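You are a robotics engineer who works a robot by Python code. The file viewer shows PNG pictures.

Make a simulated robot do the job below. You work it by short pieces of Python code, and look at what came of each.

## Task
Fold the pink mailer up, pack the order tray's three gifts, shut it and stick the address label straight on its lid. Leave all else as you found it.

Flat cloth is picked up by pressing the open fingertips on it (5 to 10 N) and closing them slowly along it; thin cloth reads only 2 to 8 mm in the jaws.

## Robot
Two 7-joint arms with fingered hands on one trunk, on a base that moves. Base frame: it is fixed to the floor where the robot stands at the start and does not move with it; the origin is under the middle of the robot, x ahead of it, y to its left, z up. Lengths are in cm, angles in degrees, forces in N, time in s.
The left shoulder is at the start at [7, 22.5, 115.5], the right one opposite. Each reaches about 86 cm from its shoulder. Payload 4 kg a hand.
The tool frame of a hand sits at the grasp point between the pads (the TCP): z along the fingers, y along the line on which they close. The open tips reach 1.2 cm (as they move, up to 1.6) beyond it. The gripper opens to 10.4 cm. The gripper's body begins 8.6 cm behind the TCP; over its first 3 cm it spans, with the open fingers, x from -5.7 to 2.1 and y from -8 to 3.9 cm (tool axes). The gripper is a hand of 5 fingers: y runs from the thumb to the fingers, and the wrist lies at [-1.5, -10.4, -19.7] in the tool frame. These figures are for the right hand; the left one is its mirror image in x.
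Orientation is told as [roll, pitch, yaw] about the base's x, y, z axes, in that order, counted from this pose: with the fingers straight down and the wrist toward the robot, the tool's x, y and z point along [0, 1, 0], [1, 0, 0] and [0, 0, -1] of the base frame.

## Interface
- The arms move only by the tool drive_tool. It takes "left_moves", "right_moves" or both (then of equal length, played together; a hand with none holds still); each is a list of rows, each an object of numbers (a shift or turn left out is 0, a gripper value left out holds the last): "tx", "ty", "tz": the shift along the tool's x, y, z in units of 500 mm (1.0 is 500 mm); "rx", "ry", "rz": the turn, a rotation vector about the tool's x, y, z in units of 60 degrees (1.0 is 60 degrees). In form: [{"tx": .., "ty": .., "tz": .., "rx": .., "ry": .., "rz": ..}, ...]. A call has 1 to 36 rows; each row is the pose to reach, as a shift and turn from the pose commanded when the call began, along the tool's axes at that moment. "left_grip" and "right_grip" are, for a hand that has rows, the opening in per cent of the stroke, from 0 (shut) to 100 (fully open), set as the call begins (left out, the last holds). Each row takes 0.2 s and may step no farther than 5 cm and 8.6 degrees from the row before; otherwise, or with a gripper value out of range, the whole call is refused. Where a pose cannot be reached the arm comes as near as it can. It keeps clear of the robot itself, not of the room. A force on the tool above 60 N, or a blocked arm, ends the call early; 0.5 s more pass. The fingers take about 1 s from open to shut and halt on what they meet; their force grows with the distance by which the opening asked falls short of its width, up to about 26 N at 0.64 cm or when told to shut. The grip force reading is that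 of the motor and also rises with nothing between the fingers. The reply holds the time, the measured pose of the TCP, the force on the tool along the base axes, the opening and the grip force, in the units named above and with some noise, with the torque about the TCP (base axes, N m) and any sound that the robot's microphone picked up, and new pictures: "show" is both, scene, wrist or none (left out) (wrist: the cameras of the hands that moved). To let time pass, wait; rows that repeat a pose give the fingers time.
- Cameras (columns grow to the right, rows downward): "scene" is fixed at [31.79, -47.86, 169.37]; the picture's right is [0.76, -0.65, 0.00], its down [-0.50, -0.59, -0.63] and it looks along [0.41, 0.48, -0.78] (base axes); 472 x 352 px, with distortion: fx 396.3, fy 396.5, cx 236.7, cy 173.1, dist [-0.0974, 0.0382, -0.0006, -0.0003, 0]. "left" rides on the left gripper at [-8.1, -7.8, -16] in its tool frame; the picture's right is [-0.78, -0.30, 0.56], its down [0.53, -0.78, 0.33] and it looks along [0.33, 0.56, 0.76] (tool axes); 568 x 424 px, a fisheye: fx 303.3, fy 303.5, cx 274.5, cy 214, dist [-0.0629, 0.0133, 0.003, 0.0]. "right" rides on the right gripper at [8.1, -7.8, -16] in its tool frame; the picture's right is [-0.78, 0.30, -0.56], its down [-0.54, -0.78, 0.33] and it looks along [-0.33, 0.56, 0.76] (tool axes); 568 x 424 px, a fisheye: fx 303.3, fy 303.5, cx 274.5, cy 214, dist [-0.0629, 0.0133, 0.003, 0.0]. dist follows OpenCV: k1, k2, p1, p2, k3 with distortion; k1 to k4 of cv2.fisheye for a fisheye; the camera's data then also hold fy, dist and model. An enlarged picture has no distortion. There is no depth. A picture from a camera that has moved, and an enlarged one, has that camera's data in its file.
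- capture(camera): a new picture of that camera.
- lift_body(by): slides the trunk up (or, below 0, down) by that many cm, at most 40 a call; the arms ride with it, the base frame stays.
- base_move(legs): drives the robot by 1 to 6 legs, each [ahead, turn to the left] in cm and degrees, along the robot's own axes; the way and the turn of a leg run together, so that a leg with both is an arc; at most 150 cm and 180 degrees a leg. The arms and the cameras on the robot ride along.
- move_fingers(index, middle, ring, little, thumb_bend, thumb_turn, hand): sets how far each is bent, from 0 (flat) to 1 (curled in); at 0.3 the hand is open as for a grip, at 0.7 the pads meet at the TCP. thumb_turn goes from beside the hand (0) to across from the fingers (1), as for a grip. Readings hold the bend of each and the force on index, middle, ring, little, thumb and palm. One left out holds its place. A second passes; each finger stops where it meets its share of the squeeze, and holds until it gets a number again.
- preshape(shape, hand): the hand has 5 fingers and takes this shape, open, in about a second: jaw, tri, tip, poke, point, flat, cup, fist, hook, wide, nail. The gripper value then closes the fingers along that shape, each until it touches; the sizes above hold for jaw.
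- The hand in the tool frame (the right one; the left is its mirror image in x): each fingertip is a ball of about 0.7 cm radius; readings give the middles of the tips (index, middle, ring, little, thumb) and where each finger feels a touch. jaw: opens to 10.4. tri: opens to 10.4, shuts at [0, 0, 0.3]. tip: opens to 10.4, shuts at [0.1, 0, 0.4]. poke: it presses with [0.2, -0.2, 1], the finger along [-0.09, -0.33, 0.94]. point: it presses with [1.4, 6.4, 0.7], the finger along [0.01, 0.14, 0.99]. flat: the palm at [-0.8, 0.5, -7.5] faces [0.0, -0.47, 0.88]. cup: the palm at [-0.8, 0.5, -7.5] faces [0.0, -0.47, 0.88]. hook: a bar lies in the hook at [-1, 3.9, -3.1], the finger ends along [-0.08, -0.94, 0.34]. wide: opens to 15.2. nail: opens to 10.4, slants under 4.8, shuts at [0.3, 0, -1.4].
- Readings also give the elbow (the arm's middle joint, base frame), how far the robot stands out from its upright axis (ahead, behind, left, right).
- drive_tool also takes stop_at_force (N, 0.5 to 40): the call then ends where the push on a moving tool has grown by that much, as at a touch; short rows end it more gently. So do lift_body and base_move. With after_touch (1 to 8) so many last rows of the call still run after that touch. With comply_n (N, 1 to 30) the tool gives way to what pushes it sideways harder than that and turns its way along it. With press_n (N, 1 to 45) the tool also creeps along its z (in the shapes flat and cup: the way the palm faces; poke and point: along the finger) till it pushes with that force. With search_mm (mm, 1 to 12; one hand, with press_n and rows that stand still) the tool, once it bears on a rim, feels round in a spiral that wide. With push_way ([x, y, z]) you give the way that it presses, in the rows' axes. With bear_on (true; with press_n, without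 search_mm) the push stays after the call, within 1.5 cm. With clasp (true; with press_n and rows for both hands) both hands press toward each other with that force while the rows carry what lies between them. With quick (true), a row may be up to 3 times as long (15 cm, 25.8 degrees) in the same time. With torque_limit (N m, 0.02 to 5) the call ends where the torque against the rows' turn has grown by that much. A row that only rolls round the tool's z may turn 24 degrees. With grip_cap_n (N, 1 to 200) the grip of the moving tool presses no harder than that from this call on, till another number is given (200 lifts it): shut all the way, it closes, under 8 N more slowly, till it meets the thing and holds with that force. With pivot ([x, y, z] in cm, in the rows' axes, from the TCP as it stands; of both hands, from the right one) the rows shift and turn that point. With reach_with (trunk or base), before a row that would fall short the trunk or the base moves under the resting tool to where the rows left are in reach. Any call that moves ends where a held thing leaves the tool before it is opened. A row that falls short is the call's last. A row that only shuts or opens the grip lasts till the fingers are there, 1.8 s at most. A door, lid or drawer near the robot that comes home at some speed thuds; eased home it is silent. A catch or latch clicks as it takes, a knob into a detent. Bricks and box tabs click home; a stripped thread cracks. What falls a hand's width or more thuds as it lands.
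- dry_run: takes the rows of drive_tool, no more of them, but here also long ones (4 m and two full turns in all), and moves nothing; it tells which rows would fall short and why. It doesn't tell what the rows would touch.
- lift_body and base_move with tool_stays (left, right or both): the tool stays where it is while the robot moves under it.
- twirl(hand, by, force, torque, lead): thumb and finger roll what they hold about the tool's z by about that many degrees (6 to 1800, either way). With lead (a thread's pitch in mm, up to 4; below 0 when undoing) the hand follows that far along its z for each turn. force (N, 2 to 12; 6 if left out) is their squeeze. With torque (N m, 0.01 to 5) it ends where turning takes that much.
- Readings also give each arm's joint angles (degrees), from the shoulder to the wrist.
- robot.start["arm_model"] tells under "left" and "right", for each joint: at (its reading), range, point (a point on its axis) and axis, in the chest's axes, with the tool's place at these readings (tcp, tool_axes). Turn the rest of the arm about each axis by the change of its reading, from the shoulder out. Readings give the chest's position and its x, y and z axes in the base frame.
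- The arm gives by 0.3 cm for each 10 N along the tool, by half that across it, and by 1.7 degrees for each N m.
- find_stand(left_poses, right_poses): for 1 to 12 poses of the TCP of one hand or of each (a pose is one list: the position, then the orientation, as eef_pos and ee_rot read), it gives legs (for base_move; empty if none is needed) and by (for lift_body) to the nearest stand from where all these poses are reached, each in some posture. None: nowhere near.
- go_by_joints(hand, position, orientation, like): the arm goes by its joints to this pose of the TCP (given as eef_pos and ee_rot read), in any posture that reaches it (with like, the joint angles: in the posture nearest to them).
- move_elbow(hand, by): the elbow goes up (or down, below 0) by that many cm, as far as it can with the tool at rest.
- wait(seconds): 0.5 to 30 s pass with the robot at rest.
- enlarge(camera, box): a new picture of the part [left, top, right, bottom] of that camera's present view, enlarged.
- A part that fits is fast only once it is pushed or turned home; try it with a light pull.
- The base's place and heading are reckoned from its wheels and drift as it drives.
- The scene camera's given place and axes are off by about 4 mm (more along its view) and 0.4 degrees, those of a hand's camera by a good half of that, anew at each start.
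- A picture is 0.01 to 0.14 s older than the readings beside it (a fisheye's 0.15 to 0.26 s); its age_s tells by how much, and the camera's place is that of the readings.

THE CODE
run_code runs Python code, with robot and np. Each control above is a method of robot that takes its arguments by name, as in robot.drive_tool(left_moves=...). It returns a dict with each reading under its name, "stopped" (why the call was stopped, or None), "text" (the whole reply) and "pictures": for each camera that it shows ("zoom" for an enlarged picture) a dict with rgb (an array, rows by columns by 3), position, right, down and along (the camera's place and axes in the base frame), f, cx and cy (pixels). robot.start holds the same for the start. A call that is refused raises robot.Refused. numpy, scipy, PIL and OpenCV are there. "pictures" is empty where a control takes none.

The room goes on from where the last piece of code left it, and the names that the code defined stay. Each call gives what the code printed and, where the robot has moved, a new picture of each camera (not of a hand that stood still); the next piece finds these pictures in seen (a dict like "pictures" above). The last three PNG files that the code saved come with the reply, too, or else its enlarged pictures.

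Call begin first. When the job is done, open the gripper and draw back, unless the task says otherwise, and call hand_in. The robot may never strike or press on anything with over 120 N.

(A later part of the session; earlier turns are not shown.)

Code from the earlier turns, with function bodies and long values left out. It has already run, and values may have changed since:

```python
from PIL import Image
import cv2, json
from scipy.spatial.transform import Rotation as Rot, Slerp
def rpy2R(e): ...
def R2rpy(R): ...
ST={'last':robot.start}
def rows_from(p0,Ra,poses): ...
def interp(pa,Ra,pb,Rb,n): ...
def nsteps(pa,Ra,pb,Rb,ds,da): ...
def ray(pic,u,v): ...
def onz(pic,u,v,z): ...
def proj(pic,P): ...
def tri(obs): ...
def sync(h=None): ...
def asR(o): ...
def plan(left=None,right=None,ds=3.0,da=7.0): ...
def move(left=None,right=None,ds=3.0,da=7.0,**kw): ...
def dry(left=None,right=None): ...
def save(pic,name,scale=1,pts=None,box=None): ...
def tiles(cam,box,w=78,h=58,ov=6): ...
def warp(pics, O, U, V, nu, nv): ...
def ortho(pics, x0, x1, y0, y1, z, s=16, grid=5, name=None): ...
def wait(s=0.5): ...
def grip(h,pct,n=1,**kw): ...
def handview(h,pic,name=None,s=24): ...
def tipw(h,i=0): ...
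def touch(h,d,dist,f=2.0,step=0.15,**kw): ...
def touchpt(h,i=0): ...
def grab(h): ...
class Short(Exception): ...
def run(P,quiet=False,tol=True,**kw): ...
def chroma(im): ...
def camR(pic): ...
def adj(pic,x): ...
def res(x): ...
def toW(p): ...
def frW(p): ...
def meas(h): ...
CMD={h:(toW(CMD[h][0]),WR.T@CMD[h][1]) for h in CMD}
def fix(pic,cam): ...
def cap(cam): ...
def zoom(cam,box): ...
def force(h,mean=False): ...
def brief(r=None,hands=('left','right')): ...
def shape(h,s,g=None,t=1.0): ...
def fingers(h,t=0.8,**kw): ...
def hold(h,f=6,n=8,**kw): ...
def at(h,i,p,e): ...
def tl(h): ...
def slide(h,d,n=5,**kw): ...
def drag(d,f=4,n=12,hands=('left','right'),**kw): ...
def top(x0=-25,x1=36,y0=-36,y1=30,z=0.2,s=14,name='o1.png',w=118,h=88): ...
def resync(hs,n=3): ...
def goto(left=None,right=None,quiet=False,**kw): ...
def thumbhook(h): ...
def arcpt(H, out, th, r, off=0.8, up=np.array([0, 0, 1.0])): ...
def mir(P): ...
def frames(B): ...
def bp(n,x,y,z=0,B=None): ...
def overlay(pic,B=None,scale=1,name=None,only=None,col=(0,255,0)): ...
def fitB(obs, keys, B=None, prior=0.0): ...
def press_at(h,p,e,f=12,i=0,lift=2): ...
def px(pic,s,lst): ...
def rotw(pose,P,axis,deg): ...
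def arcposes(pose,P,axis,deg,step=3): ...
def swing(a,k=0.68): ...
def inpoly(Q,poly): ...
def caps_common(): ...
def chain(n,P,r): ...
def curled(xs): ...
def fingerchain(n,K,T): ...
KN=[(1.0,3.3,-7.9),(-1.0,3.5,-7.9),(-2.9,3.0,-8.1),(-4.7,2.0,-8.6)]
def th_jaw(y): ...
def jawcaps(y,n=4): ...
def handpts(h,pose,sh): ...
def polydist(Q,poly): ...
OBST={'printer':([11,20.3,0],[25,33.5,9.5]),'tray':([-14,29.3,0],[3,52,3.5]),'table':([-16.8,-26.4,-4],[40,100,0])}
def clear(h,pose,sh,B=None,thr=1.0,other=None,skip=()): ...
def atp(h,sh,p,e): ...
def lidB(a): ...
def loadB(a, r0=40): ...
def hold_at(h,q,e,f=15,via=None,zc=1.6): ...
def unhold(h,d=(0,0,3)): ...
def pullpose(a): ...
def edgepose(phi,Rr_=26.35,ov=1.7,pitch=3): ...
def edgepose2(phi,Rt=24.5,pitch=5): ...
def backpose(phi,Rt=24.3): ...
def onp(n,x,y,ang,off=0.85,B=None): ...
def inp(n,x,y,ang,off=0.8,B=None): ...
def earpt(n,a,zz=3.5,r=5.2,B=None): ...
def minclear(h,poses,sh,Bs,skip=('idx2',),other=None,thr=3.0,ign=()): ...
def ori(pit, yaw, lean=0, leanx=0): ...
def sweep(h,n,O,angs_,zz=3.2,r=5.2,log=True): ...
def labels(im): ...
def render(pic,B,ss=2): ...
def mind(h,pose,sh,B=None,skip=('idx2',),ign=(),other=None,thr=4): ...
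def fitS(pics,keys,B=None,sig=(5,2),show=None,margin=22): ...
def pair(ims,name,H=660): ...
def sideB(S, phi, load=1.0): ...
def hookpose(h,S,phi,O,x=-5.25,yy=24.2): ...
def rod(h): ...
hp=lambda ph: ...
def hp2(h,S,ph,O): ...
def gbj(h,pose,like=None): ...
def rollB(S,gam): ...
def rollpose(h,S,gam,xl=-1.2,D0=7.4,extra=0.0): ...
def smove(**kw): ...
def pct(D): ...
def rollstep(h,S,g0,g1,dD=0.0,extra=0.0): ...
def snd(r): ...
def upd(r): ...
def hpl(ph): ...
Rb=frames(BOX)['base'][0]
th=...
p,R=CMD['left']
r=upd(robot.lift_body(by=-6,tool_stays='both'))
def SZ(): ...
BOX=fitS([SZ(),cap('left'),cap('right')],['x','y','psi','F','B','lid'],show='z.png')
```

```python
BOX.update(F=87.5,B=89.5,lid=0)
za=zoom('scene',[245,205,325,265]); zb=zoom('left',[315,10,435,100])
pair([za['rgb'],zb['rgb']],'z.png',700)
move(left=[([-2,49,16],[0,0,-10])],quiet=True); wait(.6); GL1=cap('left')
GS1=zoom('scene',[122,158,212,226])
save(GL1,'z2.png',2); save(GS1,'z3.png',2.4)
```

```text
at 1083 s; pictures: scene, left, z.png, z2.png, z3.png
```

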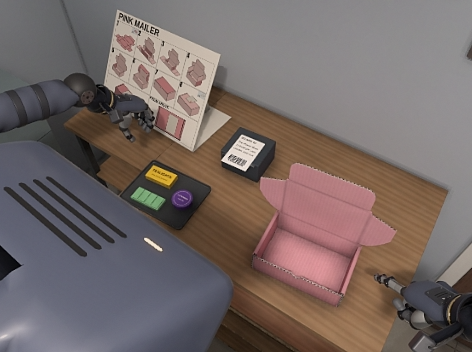

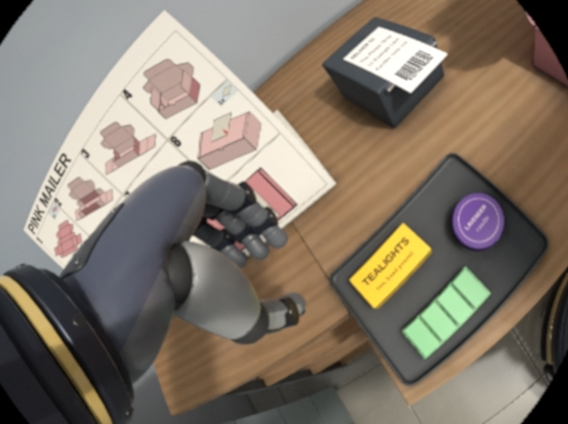

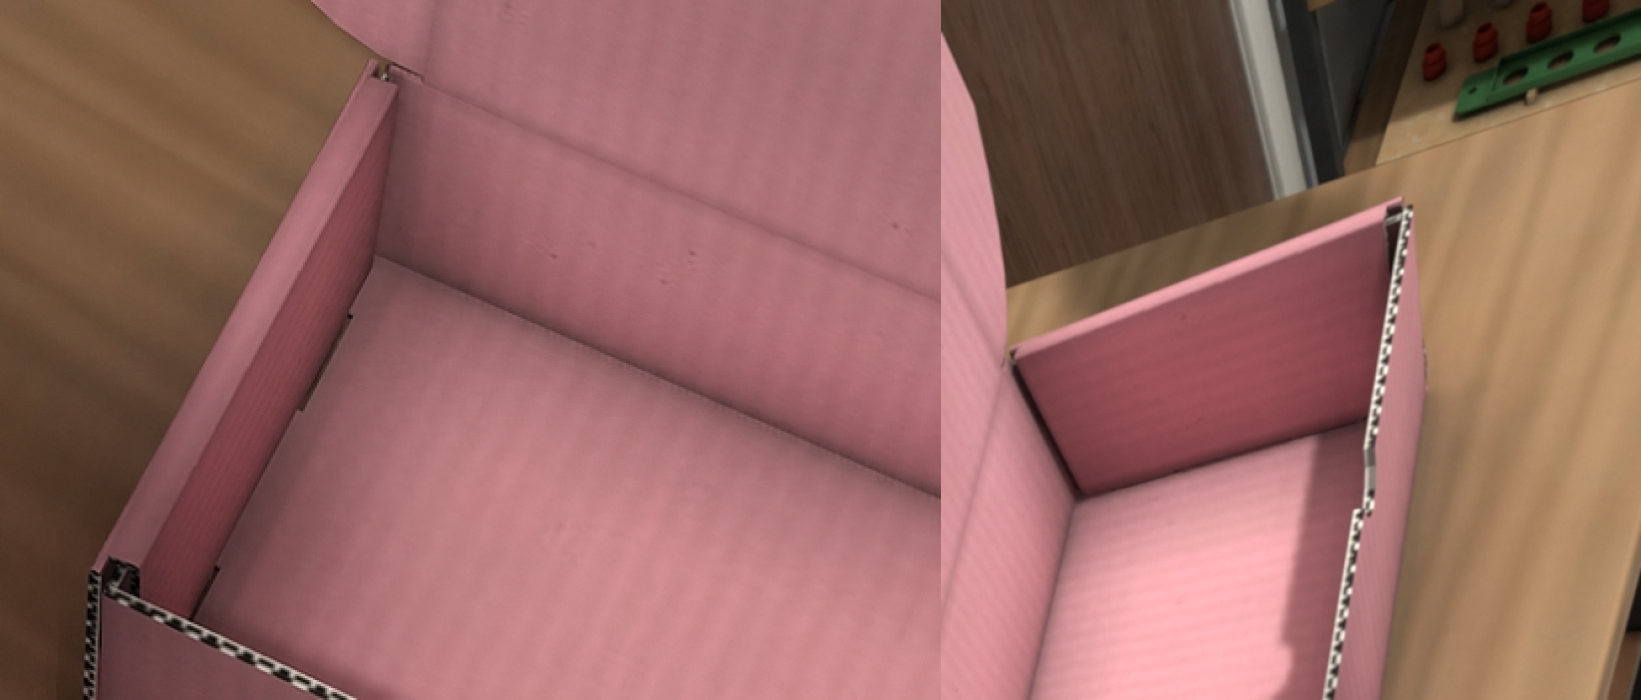

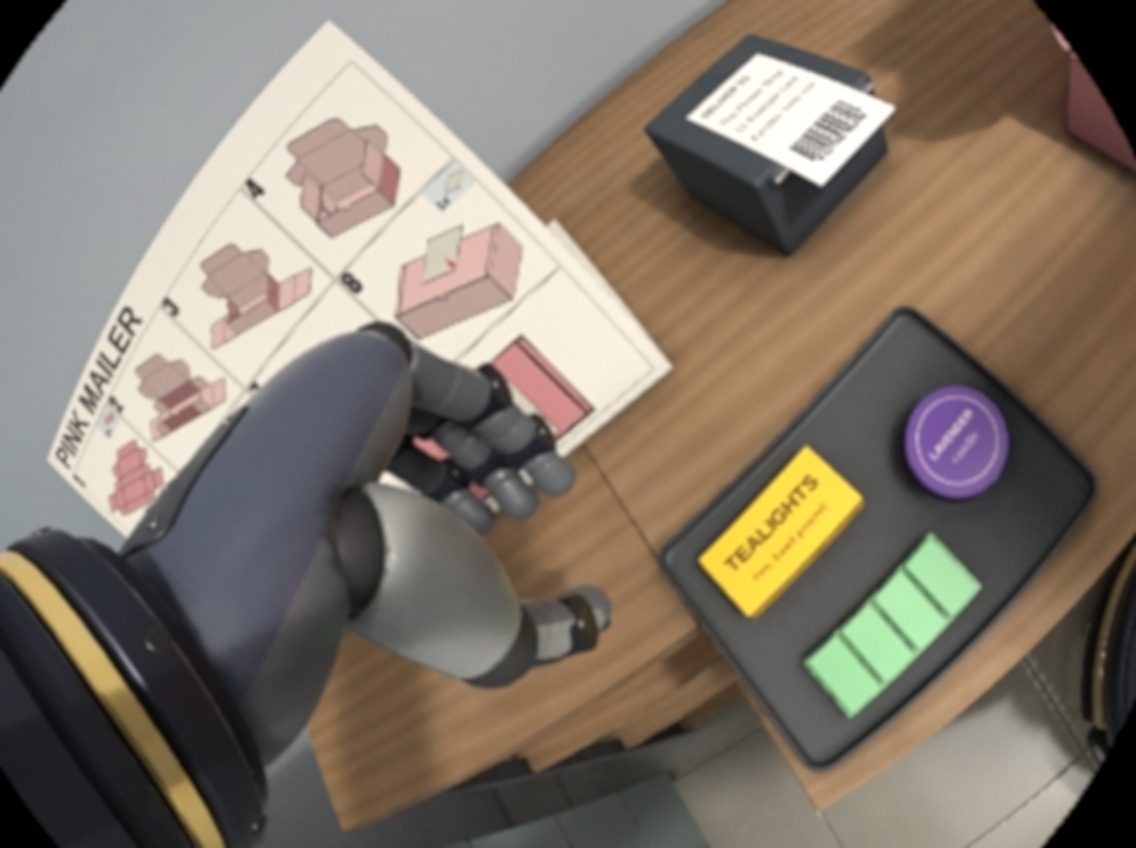

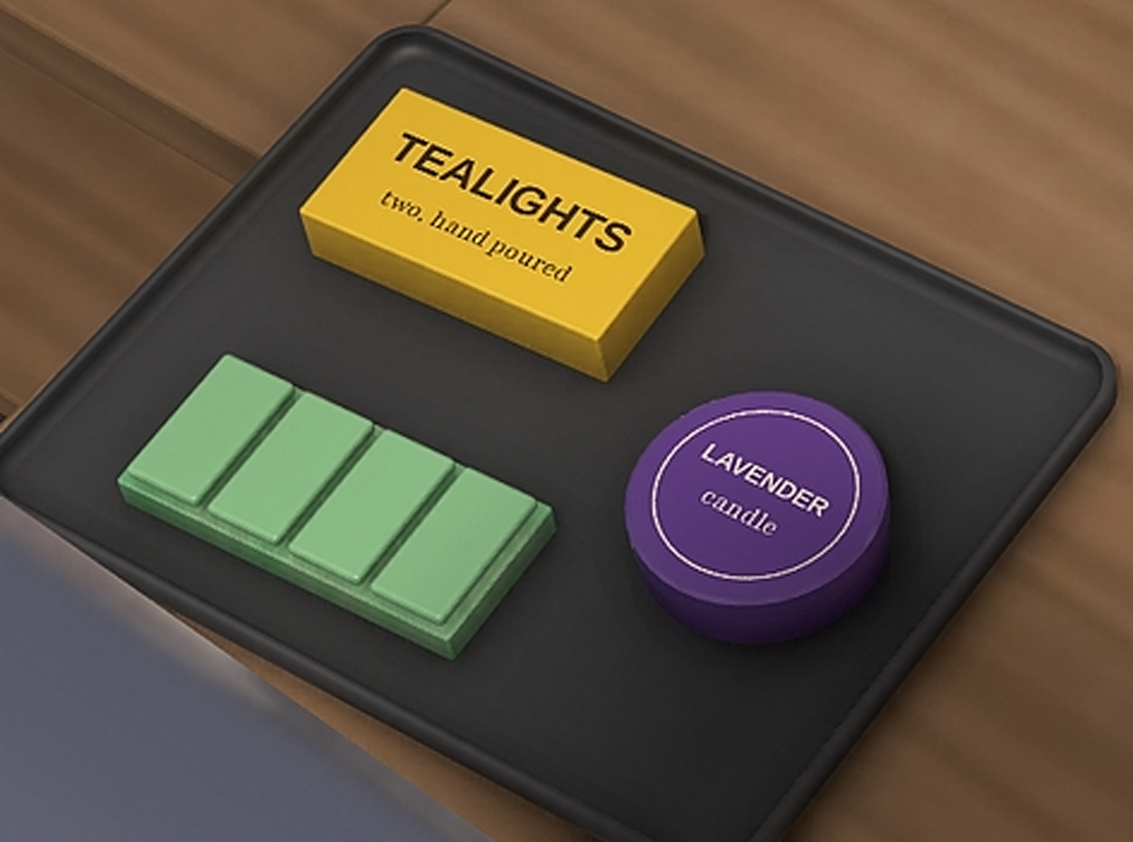

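```python
brief()
def P2(p,s): return ((p[0]+.5)/s-.5,(p[1]+.5)/s-.5)
pairs={'tea FL':((699,563),(402,88)),'tea FR':((806,447),(697,208)),'tea NR':((863,496),(597,340)),'tea NL':((750,617),(300,210)),
'mel FL':((805,662),(226,354)),'mel FR':((931,534),(553,505)),'mel NR':((981,586),(449,640)),'mel NL':((850,716),(118,480)),'can':((957,438),(755,494))}
for k,(a,b) in pairs.items():
    print(k,tri([(GL1,*P2(a,2)),(GS1,*P2(b,2.4))]))
s=cap('scene'); save(s,'s.png',2)
save(GL1,'gl1.png',2); save(GS1,'gs1.png',2.4)
```

```text
t=1083.0
 left: pos [-2.19 48.86 15.89] rpy [-0.1  0.2 -9.8] F [ 0.   0.2 -0.4] w 3.11 ff [0.0, 0.0, 0.0, 0.0, 0.0, 0.0] idx [-0.06 47.85 15.45] thumb [-4.5  49.22 15.65] q [80.4, 77.1, -95.6, 90.1, 87.5, -38.2, 0.5]
 right: pos [-14.31 -25.9   20.22] rpy [-0.2  9.9 50.1] F [ 0.1 -0.   0.4] w 4.57 ff [0.0, 0.0, 0.1, 0.1, 0.0, 0.0] idx [ -8.95 -17.56  21.04] thumb [-12.47 -22.06  22.99] q [64.4, 83.8, -71.7, 129.2, 84.1, -59.1, -2.0]
tea FL (array([-1.06, 48.35,  2.01]), [0.01, 0.01])
tea FR (array([-0.06, 40.22,  2.08]), [0.0, 0.0])
tea NR (array([-4.21, 39.64,  2.12]), [0.08, 0.08])
tea NL (array([-5.2 , 47.71,  2.2 ]), [0.02, 0.02])
mel FL (array([-8.79, 46.87,  1.31]), [0.06, 0.06])
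mel FR (array([-7.9 , 38.05,  1.23]), [0.0, 0.0])
mel NR (array([-11.8 ,  37.65,   1.1 ]), [0.05, 0.05])
mel NL (array([-12.62,  46.57,   1.11]), [0.11, 0.11])
can (array([-5.53, 34.  ,  2.13]), [0.09, 0.09])
at 1083 s; pictures: s.png, gl1.png, gs1.png
```

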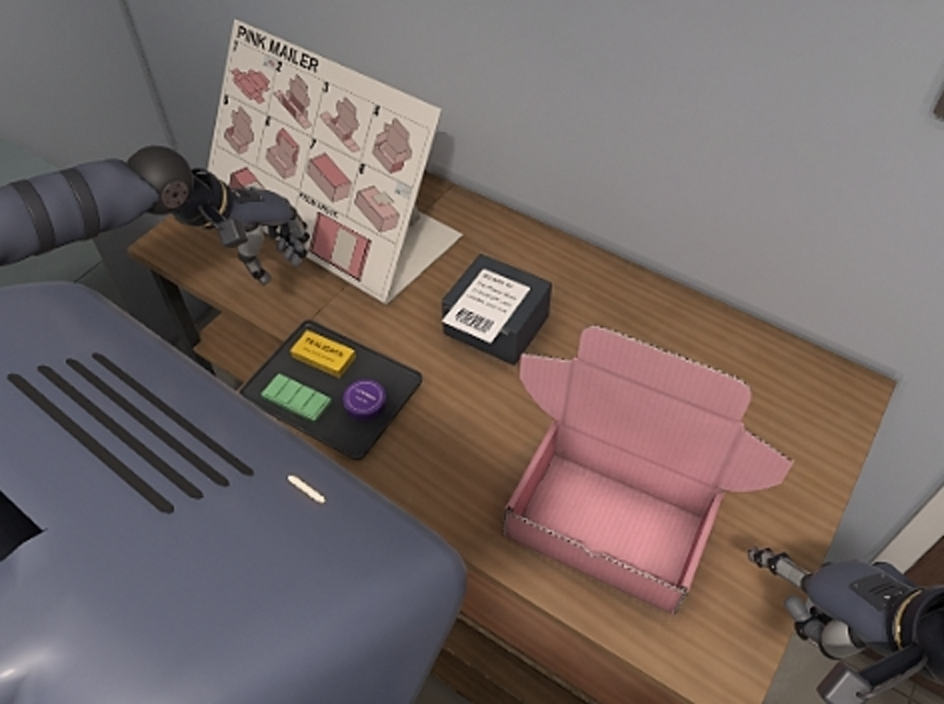

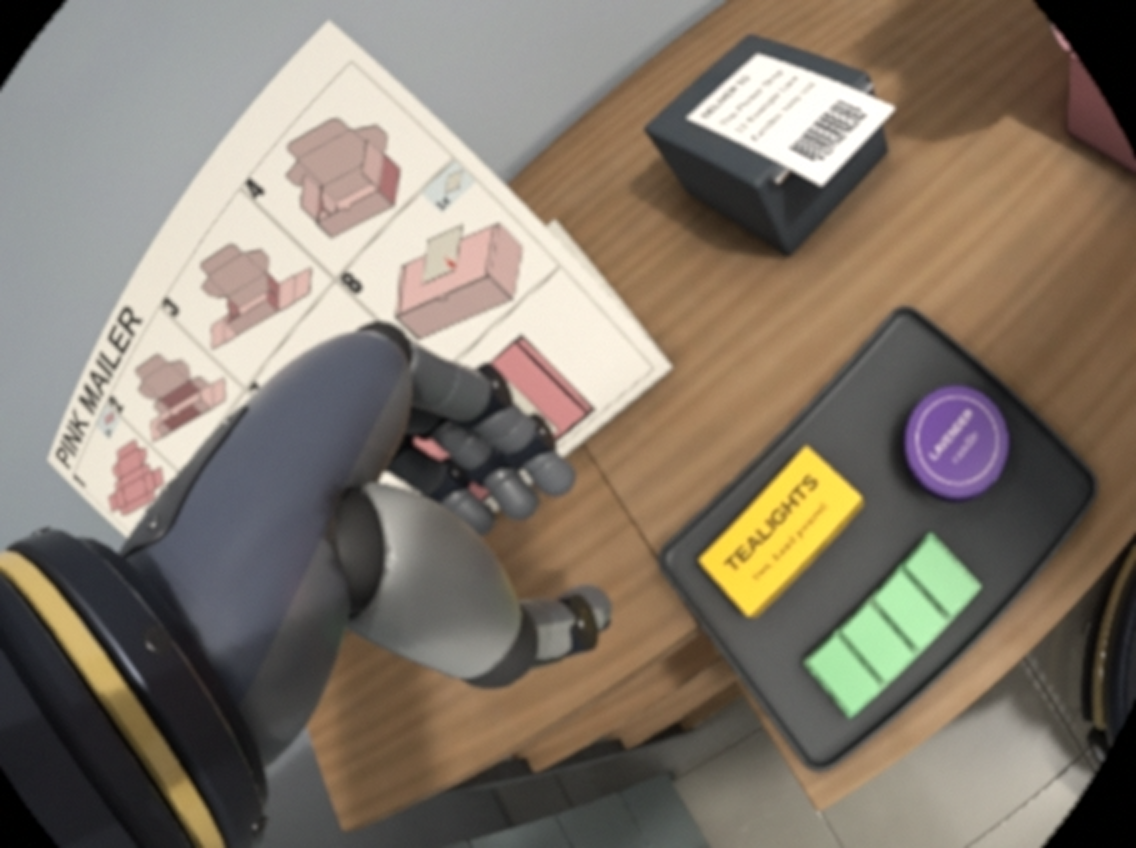

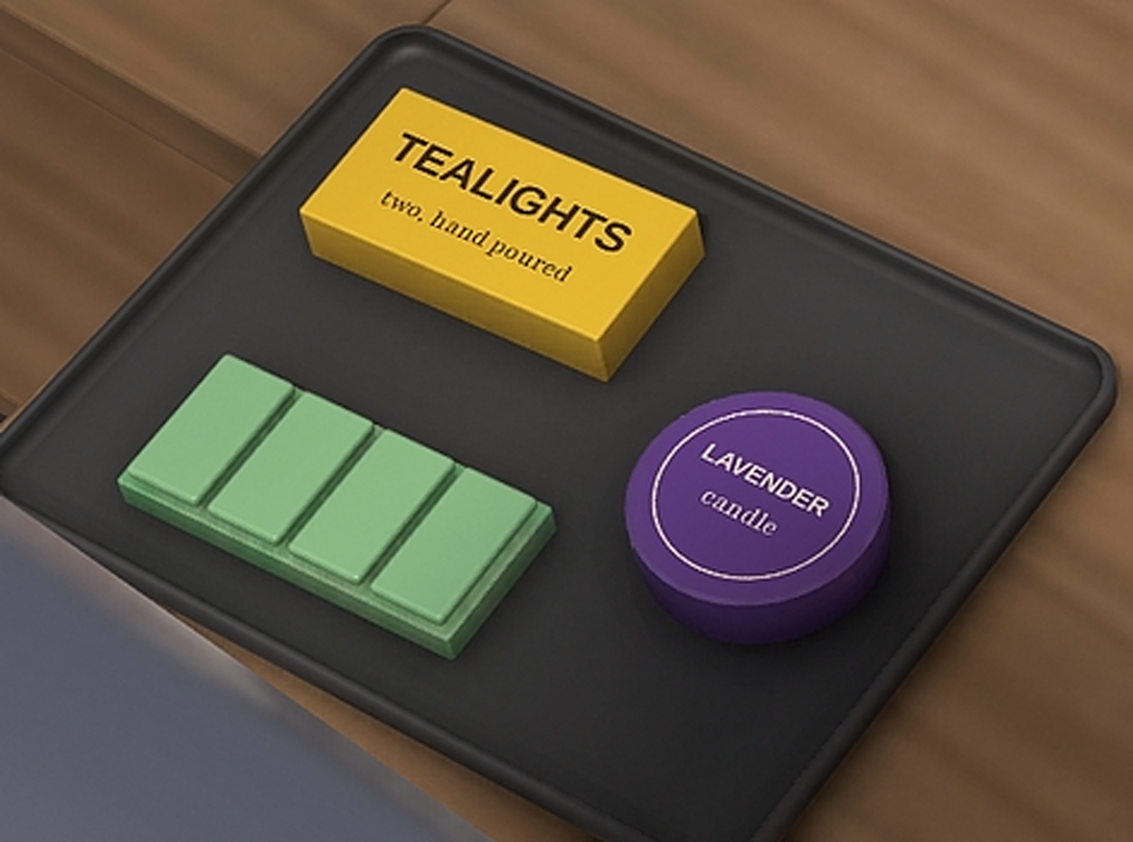

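```python
a=ortho([GS1],-17,6,26,53,2.1,30,name='o1.png')
b=ortho([GS1,GL1],-17,6,26,53,0.9,24,name='o2.png')
```

```text
(pics, x0, x1, y0, y1, z, s=16, grid=5, name=None)
at 1083 s; pictures: o1.png, o2.png
```

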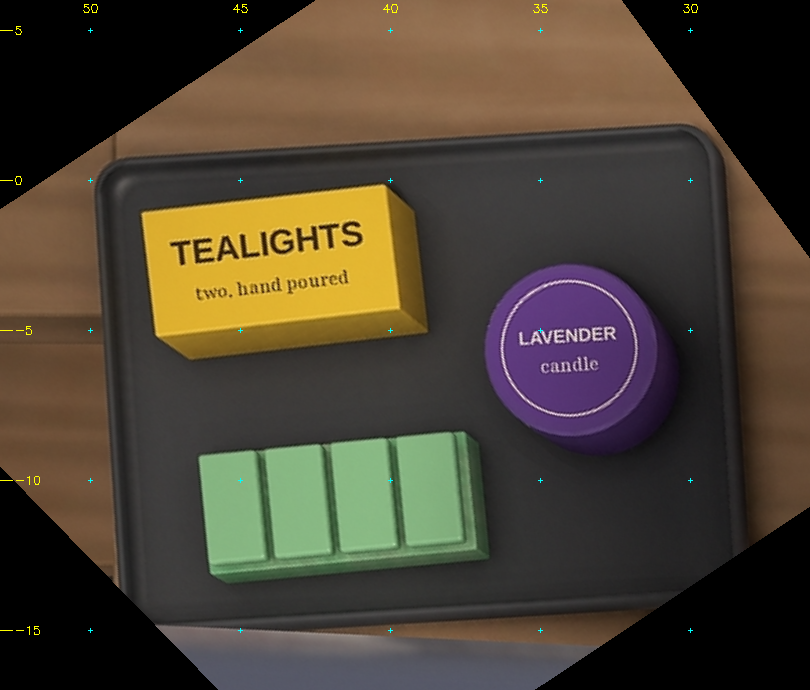

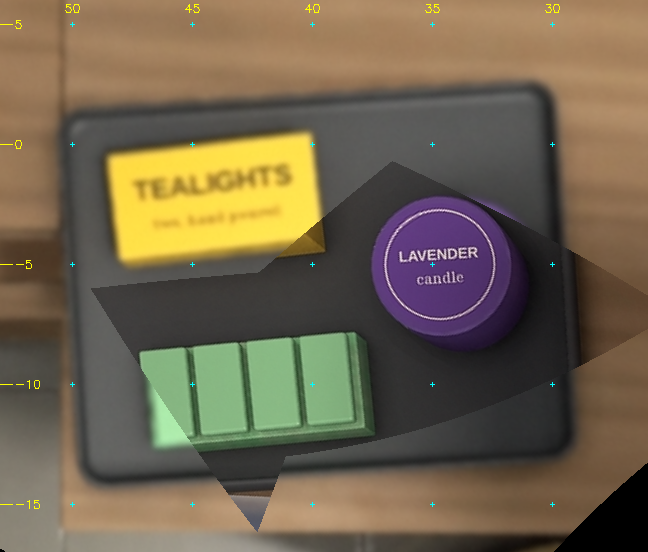

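```python
def zfrom(pic,u,v,xy):
    zs=np.arange(-1,4,0.01); best=min(zs,key=lambda z:np.linalg.norm(np.array(onz(pic,u,v,z))[:2]-xy)); return best,np.linalg.norm(np.array(onz(pic,u,v,best))[:2]-xy)
p=np.array(onz(GS1,*P2((597,340),2.4),2.1)); print(p,zfrom(GS1,*P2((608,381),2.4),p[:2]))
p=np.array(onz(GS1,*P2((449,640),2.4),1.2)); print(p,zfrom(GS1,*P2((452,660),2.4),p[:2]))
print(OBST)
```

```text
[-4.28 39.67  2.1 ] (np.float64(0.5400000000000014), np.float64(0.03268984547610785))
[-11.89  37.62   1.2 ] (np.float64(0.4500000000000013), np.float64(0.05911802220872155))
{'printer': ([11, 20.3, 0], [25, 33.5, 9.5]), 'tray': ([-14.3, 29.0, 0], [2.6, 50.5, 1.3]), 'table': ([-16.8, -26.4, -4], [40, 100, 0]), 'candle': ([-8.3, 31, 0], [-2, 37.3, 3.5]), 'melts': ([-12.7, 37.5, 0], [-7.7, 47.3, 2.8]), 'tea': ([-4.8, 39.5, 0], [0.6, 49.2, 3.5])}
at 1083 s; pictures: none, as the robot has not moved
```

```python
h='left'
ims=[]
for sh in ('tri','nail'):
    shape(h,sh,t=1.0)
    for g in (55,45,37):
        grip(h,g,n=4); r=ST['last']
        print(sh,g,r[h+'_gripper opening'] if h+'_gripper opening' in r else [k for k in r if 'left' in k],r[h+'_fingertips'])
    ims.append(cap('left')['rgb'])
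pair(ims,'p.png')
```

```text
tri 55 ['left_eef_pos', 'left_ee_rot', 'left_force', 'left_mean force', 'left_torque', 'left_gripper_width', 'left_grasp_force', 'left_shape', 'left_bend', 'left_finger forces', 'left_fingertips', 'left_joint angles', 'left_elbow', "left joints allow a turn about the tool's z of", 'trunk travel left (down, up)'] [[-0.95, 3.56, 0.4], [0.95, 3.67, 0.43], [2.52, -0.76, -5.6], [3.63, -0.86, -6.25], [0.01, -3.61, 0.33]]
tri 45 ['left_eef_pos', 'left_ee_rot', 'left_force', 'left_mean force', 'left_torque', 'left_gripper_width', 'left_grasp_force', 'left_shape', 'left_bend', 'left_finger forces', 'left_fingertips', 'left_joint angles', 'left_elbow', "left joints allow a turn about the tool's z of", 'trunk travel left (down, up)'] [[-0.84, 3.09, 0.4], [0.88, 3.16, 0.35], [2.52, -0.76, -5.6], [3.63, -0.86, -6.25], [-0.08, -3.08, 0.33]]
tri 37 ['left_eef_pos', 'left_ee_rot', 'left_force', 'left_mean force', 'left_torque', 'left_gripper_width', 'left_grasp_force', 'left_shape', 'left_bend', 'left_finger forces', 'left_fingertips', 'left_joint angles', 'left_elbow', "left joints allow a turn about the tool's z of", 'trunk travel left (down, up)'] [[-0.81, 2.63, 0.41], [0.86, 2.75, 0.34], [2.52, -0.76, -5.6], [3.63, -0.86, -6.25], [0.04, -2.68, 0.29]]
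nail 55 ['left_eef_pos', 'left_ee_rot', 'left_force', 'left_mean force', 'left_torque', 'left_gripper_width', 'left_grasp_force', 'left_shape', 'left_bend', 'left_finger forces', 'left_fingertips', 'left_joint angles', 'left_elbow', "left joints allow a turn about the tool's z of", 'trunk travel left (down, up)'] [[-0.02, 3.71, -0.69], [0.92, -0.26, -4.67], [2.52, -0.76, -5.6], [3.63, -0.86, -6.25], [0.06, -3.6, -0.79]]
nail 45 ['left_eef_pos', 'left_ee_rot', 'left_force', 'left_mean force', 'left_torque', 'left_gripper_width', 'left_grasp_force', 'left_shape', 'left_bend', 'left_finger forces', 'left_fingertips', 'left_joint angles', 'left_elbow', "left joints allow a turn about the tool's z of", 'trunk travel left (down, up)'] [[-0.09, 3.11, -1.4], [0.91, -0.42, -4.76], [2.52, -0.76, -5.6], [3.7, -0.81, -6.21], [-0.13, -3.06, -1.39]]
nail 37 ['left_eef_pos', 'left_ee_rot', 'left_force', 'left_mean force', 'left_torque', 'left_gripper_width', 'left_grasp_force', 'left_shape', 'left_bend', 'left_finger forces', 'left_fingertips', 'left_joint angles', 'left_elbow', "left joints allow a turn about the tool's z of", 'trunk travel left (down, up)'] [[-0.18, 2.76, -1.43], [0.91, -0.42, -4.76], [2.52, -0.76, -5.6], [3.7, -0.81, -6.21], [-0.07, -2.68, -1.58]]
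at 1096 s; pictures: scene, left, p.png
```

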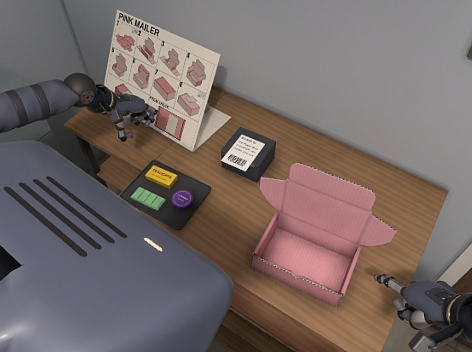

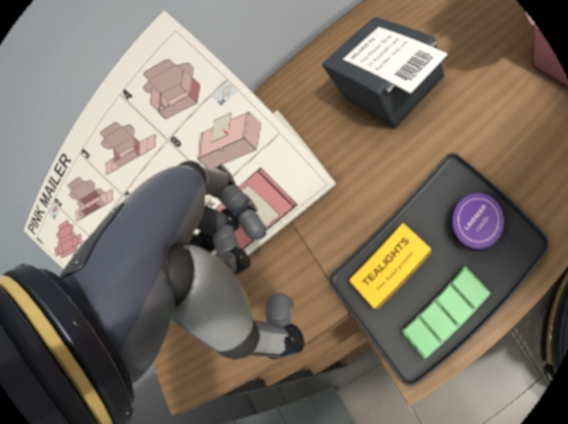

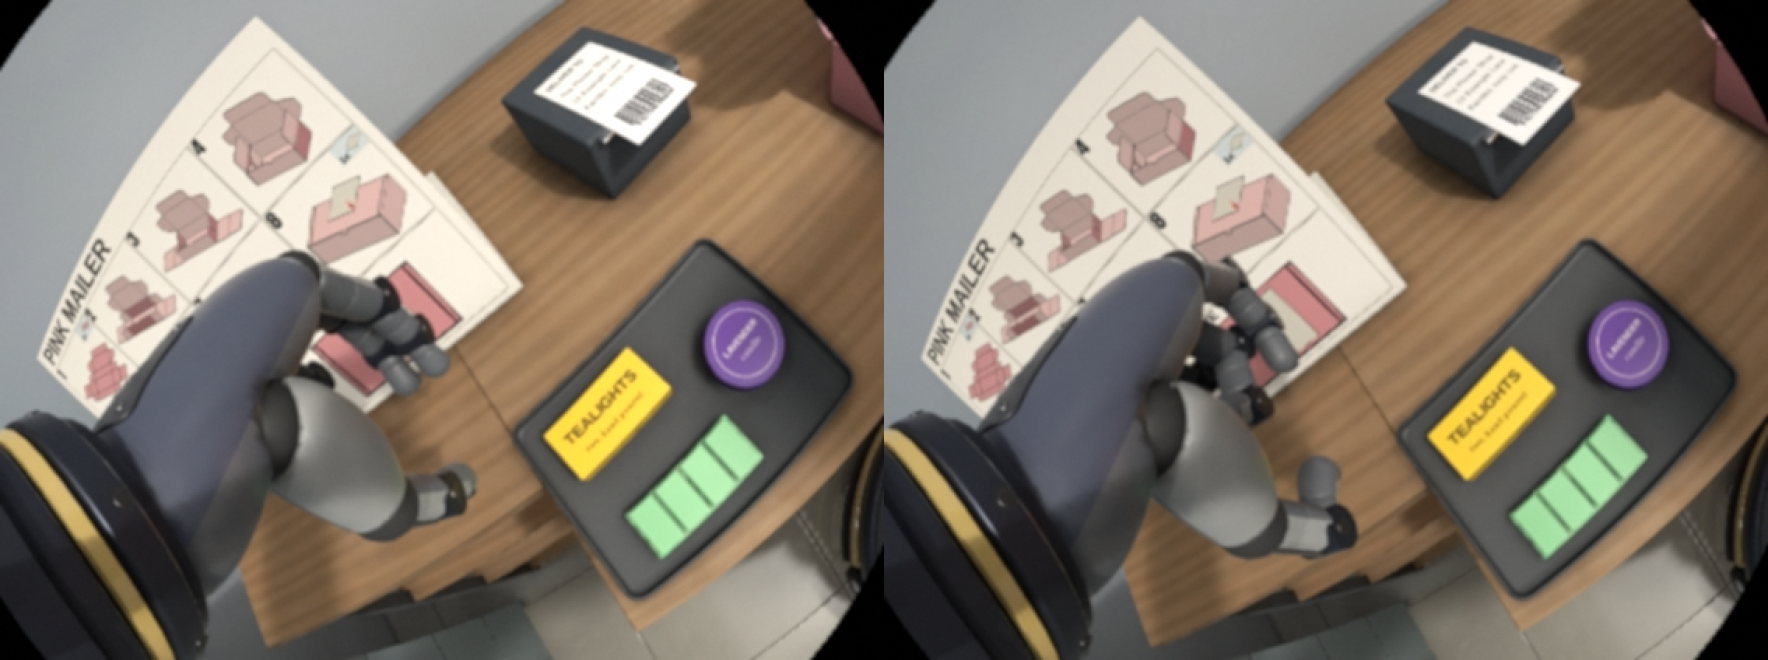

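```python
def tricaps(y):
    T=[(0.85,y,0.4),(-0.85,y,0.4)]
    return sum([fingerchain('f%d_'%i,KN[i],T[i]) for i in range(2)],[])+curled([-2.6,-4])+th_jaw(-y)
def bl(x,y,z=0,B=None):
    B=B or BOX; c,s=np.cos(np.radians(B['psi'])),np.sin(np.radians(B['psi']))
    return np.array([B['x']+c*x-s*y,B['y']+s*x+c*y,z])
def leanR(yaw,lean):  # lean about the tool's y (pinch axis)
    return rpy2R([0,0,yaw])@Rot.from_euler('y',lean,degrees=True).as_matrix()
psi=BOX['psi']
print('up vec for lean +12, yaw -84:',-leanR(-84,12)[:,2])
for nm,(x,y,yaw,ln,hg) in {'melts':(-2.3,3.0,-90,0,5.6),'melts2':(-2.3,2.6,-90,0,5.6),'tea':(2.3,3.0,-90,12,5.2),'tea-':(2.3,3.0,-90,-12,5.2),'tea0':(2.3,3.0,-90,0,5.2),
  'can0':(0.5,-5,0,0,3.9),'can20':(0.5,-5,-20,0,3.9),'can40':(0.5,-5,-40,0,3.9),'can60':(0.5,-5,-60,0,3.9),'barR':(0,-5.3,-90,0,3.1),'barL':(0,4.8,-90,0,3.1),'canM':(0.5,0,0,0,3.9)}.items():
    pose=(bl(x,y,1.6),leanR(psi+yaw,ln))
    c=clear('left',pose,tricaps(hg),BOX,thr=1.5); c={k:v for k,v in c.items() if not k.endswith('base') and not k.endswith('table')}
    print(nm,dict(sorted(c.items(),key=lambda kv:kv[1])[:4]))
dry(left=[((-10.3,42.3,12),(0,0,-84)),((-10.3,42.3,1.6),(0,0,-84)),((-2.6,44,12),(0,0,-83)),((-2.6,44,1.9),(0,0,-83)),((-5,20,14),(0,0,-84)),(bl(-2.3,3,14),(0,0,-84)),(bl(-2.3,3,1.5),(0,0,-84))])
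```

```text
up vec for lean +12, yaw -84: [-0.21 -0.02  0.98]
melts {'thumb2-Li': 0.8, 'thumb1-Li': 0.9, 'thumb2-FL': 1.1, 'thumb0-Ls': 1.2}
melts2 {'thumb2-Li': 1.2, 'thumb1-Li': 1.3}
tea {'curl0-B': 0.3, 'curl1-B': 0.3, 'curl2-B': 0.4, 'palm-lid': 0.4}
tea- {'flange-DL': -3.7, 'flange-lid': -3.0, 'wrist-DL': -2.1, 'palm-lid': -1.5}
tea0 {'palm-lid': -1.5, 'flange-DL': -0.9, 'flange-lid': -0.8, 'curl0-B': -0.6}
can0 {'f1_0-B': 0.3, 'f0_0-B': 0.4, 'f1_1-B': 0.4, 'f0_1-B': 0.5}
can20 {'f1_0-B': 0.3, 'f1_1-B': 0.4, 'f1_2-B': 0.7, 'curl0-lid': 0.8}
can40 {'palm-lid': -0.0, 'curl0-lid': 0.2, 'curl0-B': 0.4, 'f0_0-Ri': 0.4}
can60 {'f0_0-Ri': -0.4, 'palm-lid': -0.3, 'f0_1-Ri': -0.3, 'f0_0-BR': -0.1}
barR {'f1_0-Ri': -0.6, 'f0_0-Ri': -0.5, 'f1_1-Ri': -0.5, 'f0_1-Ri': -0.4}
barL {'thumb0-Ls': 0.1, 'thumb0-Li': 0.1, 'thumb1-Li': 0.6, 'thumb0-L': 0.7}
canM {'f1_0-B': 0.3, 'f0_0-B': 0.4, 'f1_1-B': 0.4, 'f0_1-B': 0.5}
every row is in reach
left fingertips at the last pose, as now bent (base frame): [[69.5, -25.8, 82.9], [69.2, -22.6, 86.2], [70.6, -21.7, 87.0], [71.7, -21.1, 87.7], [67.4, -20.8, 83.0]]
at 1096 s; pictures: scene
```

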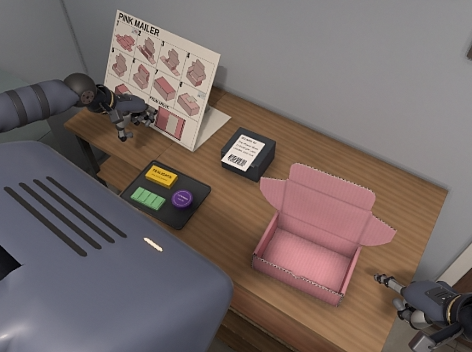

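```python
h='left'
shape(h,'tri',t=1.0); grip(h,84,n=4,grip_cap_n=7)
def mid(h):
    t=np.array(ST['last'][h+'_fingertips']); return ((t[0]+t[1])/2+t[4])/2
print(ST['last'][h+'_fingertips'],mid(h))
def atmid(h,p,R,m=None):
    R=asR(R); m=mid(h) if m is None else m
    return (np.array(p,float)-R@m,R)
TEA=np.array([-2.66,43.97]); RT=leanR(7.3-90,13)
goto(left=[((-3,46,14),(0,0,-45)),atmid(h,[*TEA,5.0],RT)])
l=cap('left'); s=zoom('scene',[105,130,215,230])
im=l['rgb'].copy()
def mark(pic,pts,scale=2,name=None,col=(255,0,0)):
    im=cv2.resize(pic['rgb'],None,fx=scale,fy=scale,interpolation=cv2.INTER_CUBIC)
    for p in pts:
        u,v=np.array(proj(pic,np.array(p,float))).ravel()[:2]; cv2.drawMarker(im,(int(round((u+.5)*scale-.5)),int(round((v+.5)*scale-.5))),col,cv2.MARKER_CROSS,9,1)
    if name: Image.fromarray(im).save(name)
    return im
pts=[(-1.06,48.35,2.1),(-0.06,40.22,2.1),(-4.21,39.64,2.1),(-5.2,47.71,2.1),(-8.79,46.87,1.2),(-7.9,38.05,1.2),(-11.8,37.65,1.2),(-12.62,46.57,1.2),(-5.6,34,2.1)]+[tipw(h,i) for i in (0,1,4)]
mark(l,pts,2,'l.png'); mark(s,pts,2,'s.png')
```

```text
[[-0.84, 5.11, 0.42], [0.86, 5.06, 0.3], [2.52, -0.76, -5.6], [3.62, -0.84, -6.21], [-0.06, -5.28, 0.25]] [-0.02 -0.1   0.3 ]
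t=1104.5
 left: pos [-2.84 44.02  5.12] rpy [ 13.   -0.1 -82.9] F [-0.  -0.1  0.1] w 8.69 ff [0.0, 0.0, 0.1, 0.1, 0.0, 0.1] idx [-2.93 38.86  4.53] thumb [-3.49 49.26  4.85] q [63.0, 61.4, -86.8, 64.9, 130.5, -56.5, -108.6]
at 1105 s; pictures: scene, left, l.png, s.png
```

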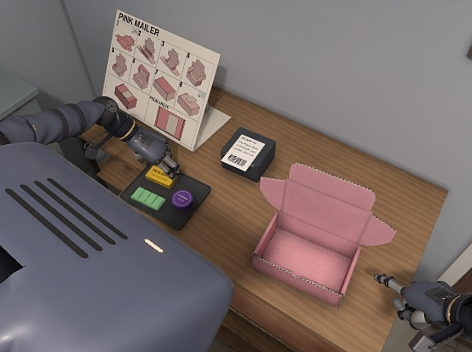

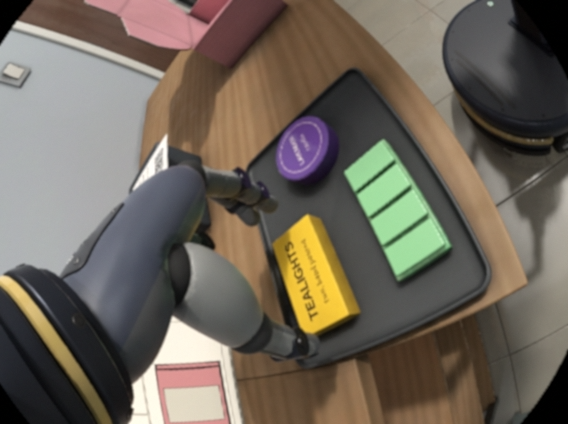

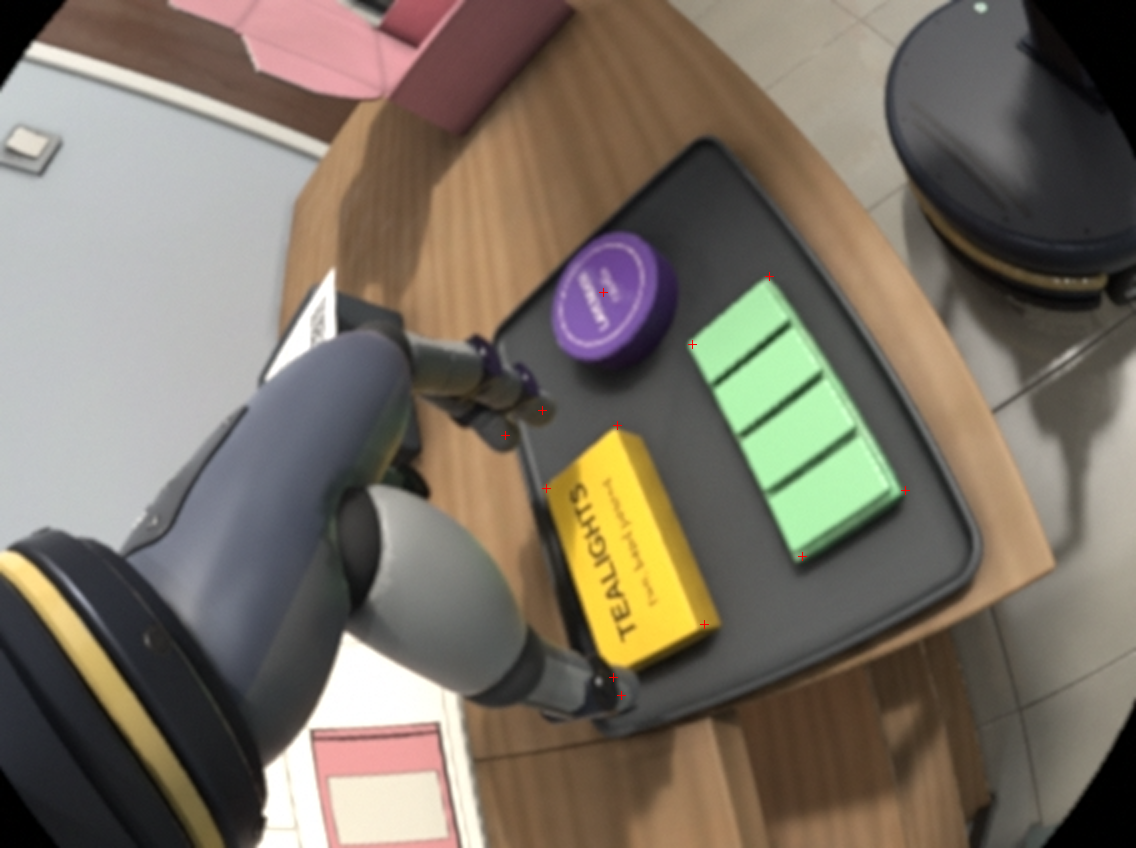

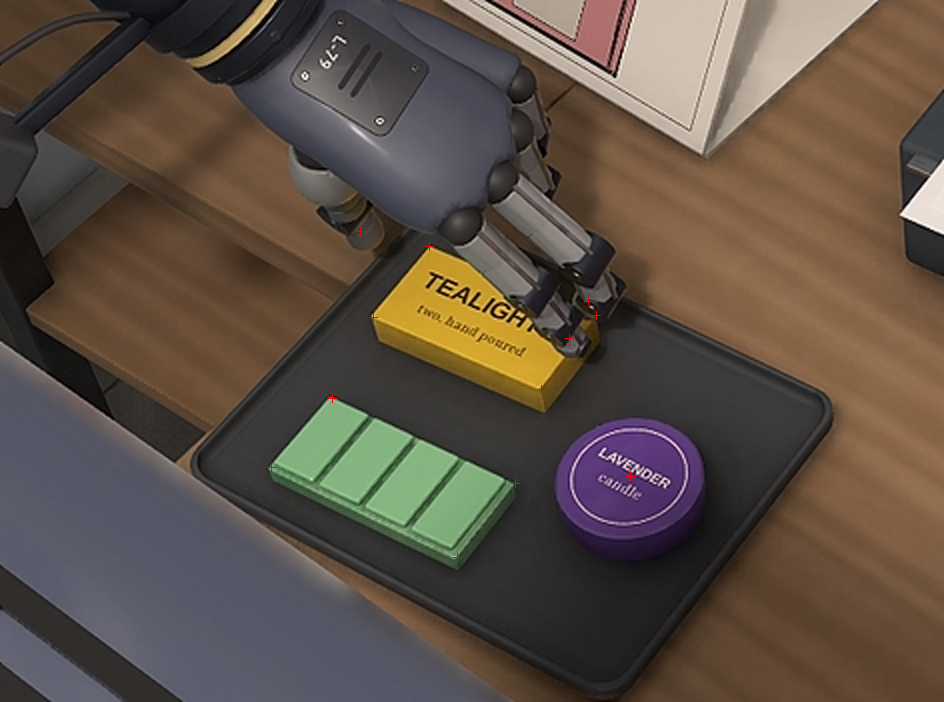

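```python
h='left'
def tips(h): return np.round([tipw(h,i) for i in (0,1,4)],2).tolist()
print(tips(h))
cur=(tipw(h,0)+tipw(h,1))/4+tipw(h,4)/2
tgt=np.array([*TEA,1.62]); d=tgt-cur; print(d)
slide(h,[d[0],d[1],0],1)
r=touch(h,[0,0,-1],-d[2],f=2.0,step=0.4); print(r['stopped'],tips(h),tl(h))
grip(h,0,n=6,grip_cap_n=7); wait(0.5); brief(); print(tips(h),tl(h))
```

```text
[[-2.93, 38.86, 4.53], [-1.32, 39.11, 5.03], [-3.49, 49.26, 4.85]]
[ 0.15 -0.15 -3.2 ]
t=1107.1
 left: pos [-2.65 43.61  1.95] rpy [ 12.9  -0.1 -82.8] F [-0.2 -0.2  1.3] w 8.68 ff [0.1, 0.1, 0.1, 0.1, 0.0, 0.1] idx [-2.73 38.45  1.36] thumb [-3.31 48.85  1.68] q [59.1, 58.1, -85.4, 60.2, 131.4, -55.4, -112.2]
None [[-2.73, 38.45, 1.36], [-1.12, 38.7, 1.86], [-3.31, 48.85, 1.68]] left: F [-0.2 -0.2  1.3] ff [0.1, 0.1, 0.1, 0.1, 0.0, 0.1] touch [None, None, None, None, None]
t=1109.5
 left: pos [-2.64 43.58  1.98] rpy [ 13.   -0.1 -82.9] F [ 0.1 -0.1 -0.1] w 7.83 ff [3.8, 2.6, 0.1, 0.0, 6.5, 0.0] idx [-2.73 38.92  1.36] thumb [-3.12 48.15  1.67] q [59.1, 58.1, -85.5, 60.3, 131.4, -55.3, -112.1]
 right: pos [-14.3  -25.9   20.21] rpy [-0.2  9.9 50.1] F [-0.4  0.4  0. ] w 4.57 ff [0.0, 0.0, 0.0, 0.0, 0.0, 0.0] idx [ -8.94 -17.56  21.03] thumb [-12.46 -22.06  22.98] q [64.6, 83.9, -71.5, 129.2, 84.3, -59.3, -2.0]
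[[-2.73, 38.92, 1.36], [-1.15, 39.16, 1.81], [-3.12, 48.15, 1.67]] left: F [ 0.1 -0.1 -0.1] ff [3.8, 2.6, 0.1, 0.0, 6.5, 0.0] touch [[-2.79, 39.42, 1.41], [-1.17, 39.6, 1.82], None, None, [-3.13, 47.68, 1.65]]
at 1110 s; pictures: scene, left
```

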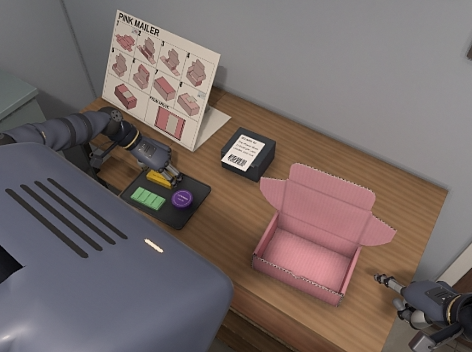

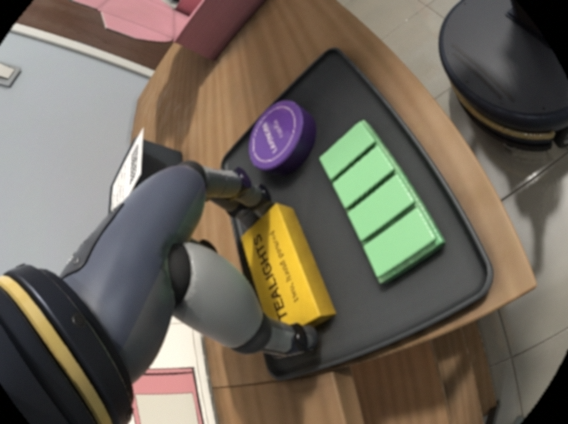

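```python
h='left'
psi=BOX['psi']
RP=leanR(psi-90,13)
way=[(CMD[h][0]+[0,0,3],CMD[h][1]),((-6,40,12.5),CMD[h][1]),(bl(-2,10,12.5),RP),(bl(-1.0,2.8,12),RP),(bl(0.2,2.8,8),RP),(bl(2.0,2.8,2.2),RP)]
P=plan(way,None,1.5,7)['left']
print(minclear(h,P[4:],tricaps(4.7),[BOX]*len(P),skip=(),ign=[('','base'),('','table'),('','tea')]))
dry(left=way)
move(left=way[:1],ds=1.0); r=wait(0.6); print(tl(h))
move(left=way[1:4],ds=2.0)
print(tl(h))
l=cap('left'); s=zoom('scene',[220,150,410,310]); overlay(l,BOX,2,'l.png'); overlay(s,BOX,2,'s.png')
```

```text
{'curl0-B': 0.7, 'curl1-B': 0.7, 'curl2-B': 0.7, 'curl0-lid': 0.8}
every row is in reach
left fingertips at the last pose, as now bent (base frame): [[73.5, -26.5, 81.4], [75.1, -25.8, 81.8], [73.2, -21.1, 88.9], [74.1, -20.6, 89.6], [70.8, -17.7, 81.7]]
t=1110.6
 left: pos [-2.44 43.57  4.98] rpy [ 13.   -0.1 -82.8] F [-0.5 -0.3  0. ] w 7.83 ff [3.8, 2.6, 0.1, 0.0, 6.5, 0.1] idx [-2.53 38.91  4.36] thumb [-2.94 48.15  4.67] q [61.8, 60.7, -84.9, 64.4, 129.2, -56.7, -108.0]
left: F [-0.1  0.  -0.5] ff [3.8, 2.6, 0.0, 0.1, 6.5, 0.0] touch [[-2.63, 39.42, 4.35], [-0.98, 39.65, 4.81], None, None, [-2.8, 47.68, 4.67]]
t=1116.9
 left: pos [-4.71  0.36 11.65] rpy [ 12.9   0.3 -83.8] F [-0.1 -0.4 -0.7] w 8.0 ff [3.5, 2.6, 0.1, 0.0, 6.2, 0.1] idx [-5.02 -4.37 10.96] thumb [-5.12  4.94 11.37] q [76.6, 27.1, -97.5, 98.5, 73.1, -39.9, -16.3]
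left: F [-0.1 -0.4 -0.7] ff [3.5, 2.6, 0.1, 0.0, 6.2, 0.1] touch [[-5.07, -3.75, 11.06], [-3.38, -3.62, 11.41], None, None, [-5.05, 4.47, 11.46]]
at 1117 s; pictures: scene, left, l.png, s.png
```

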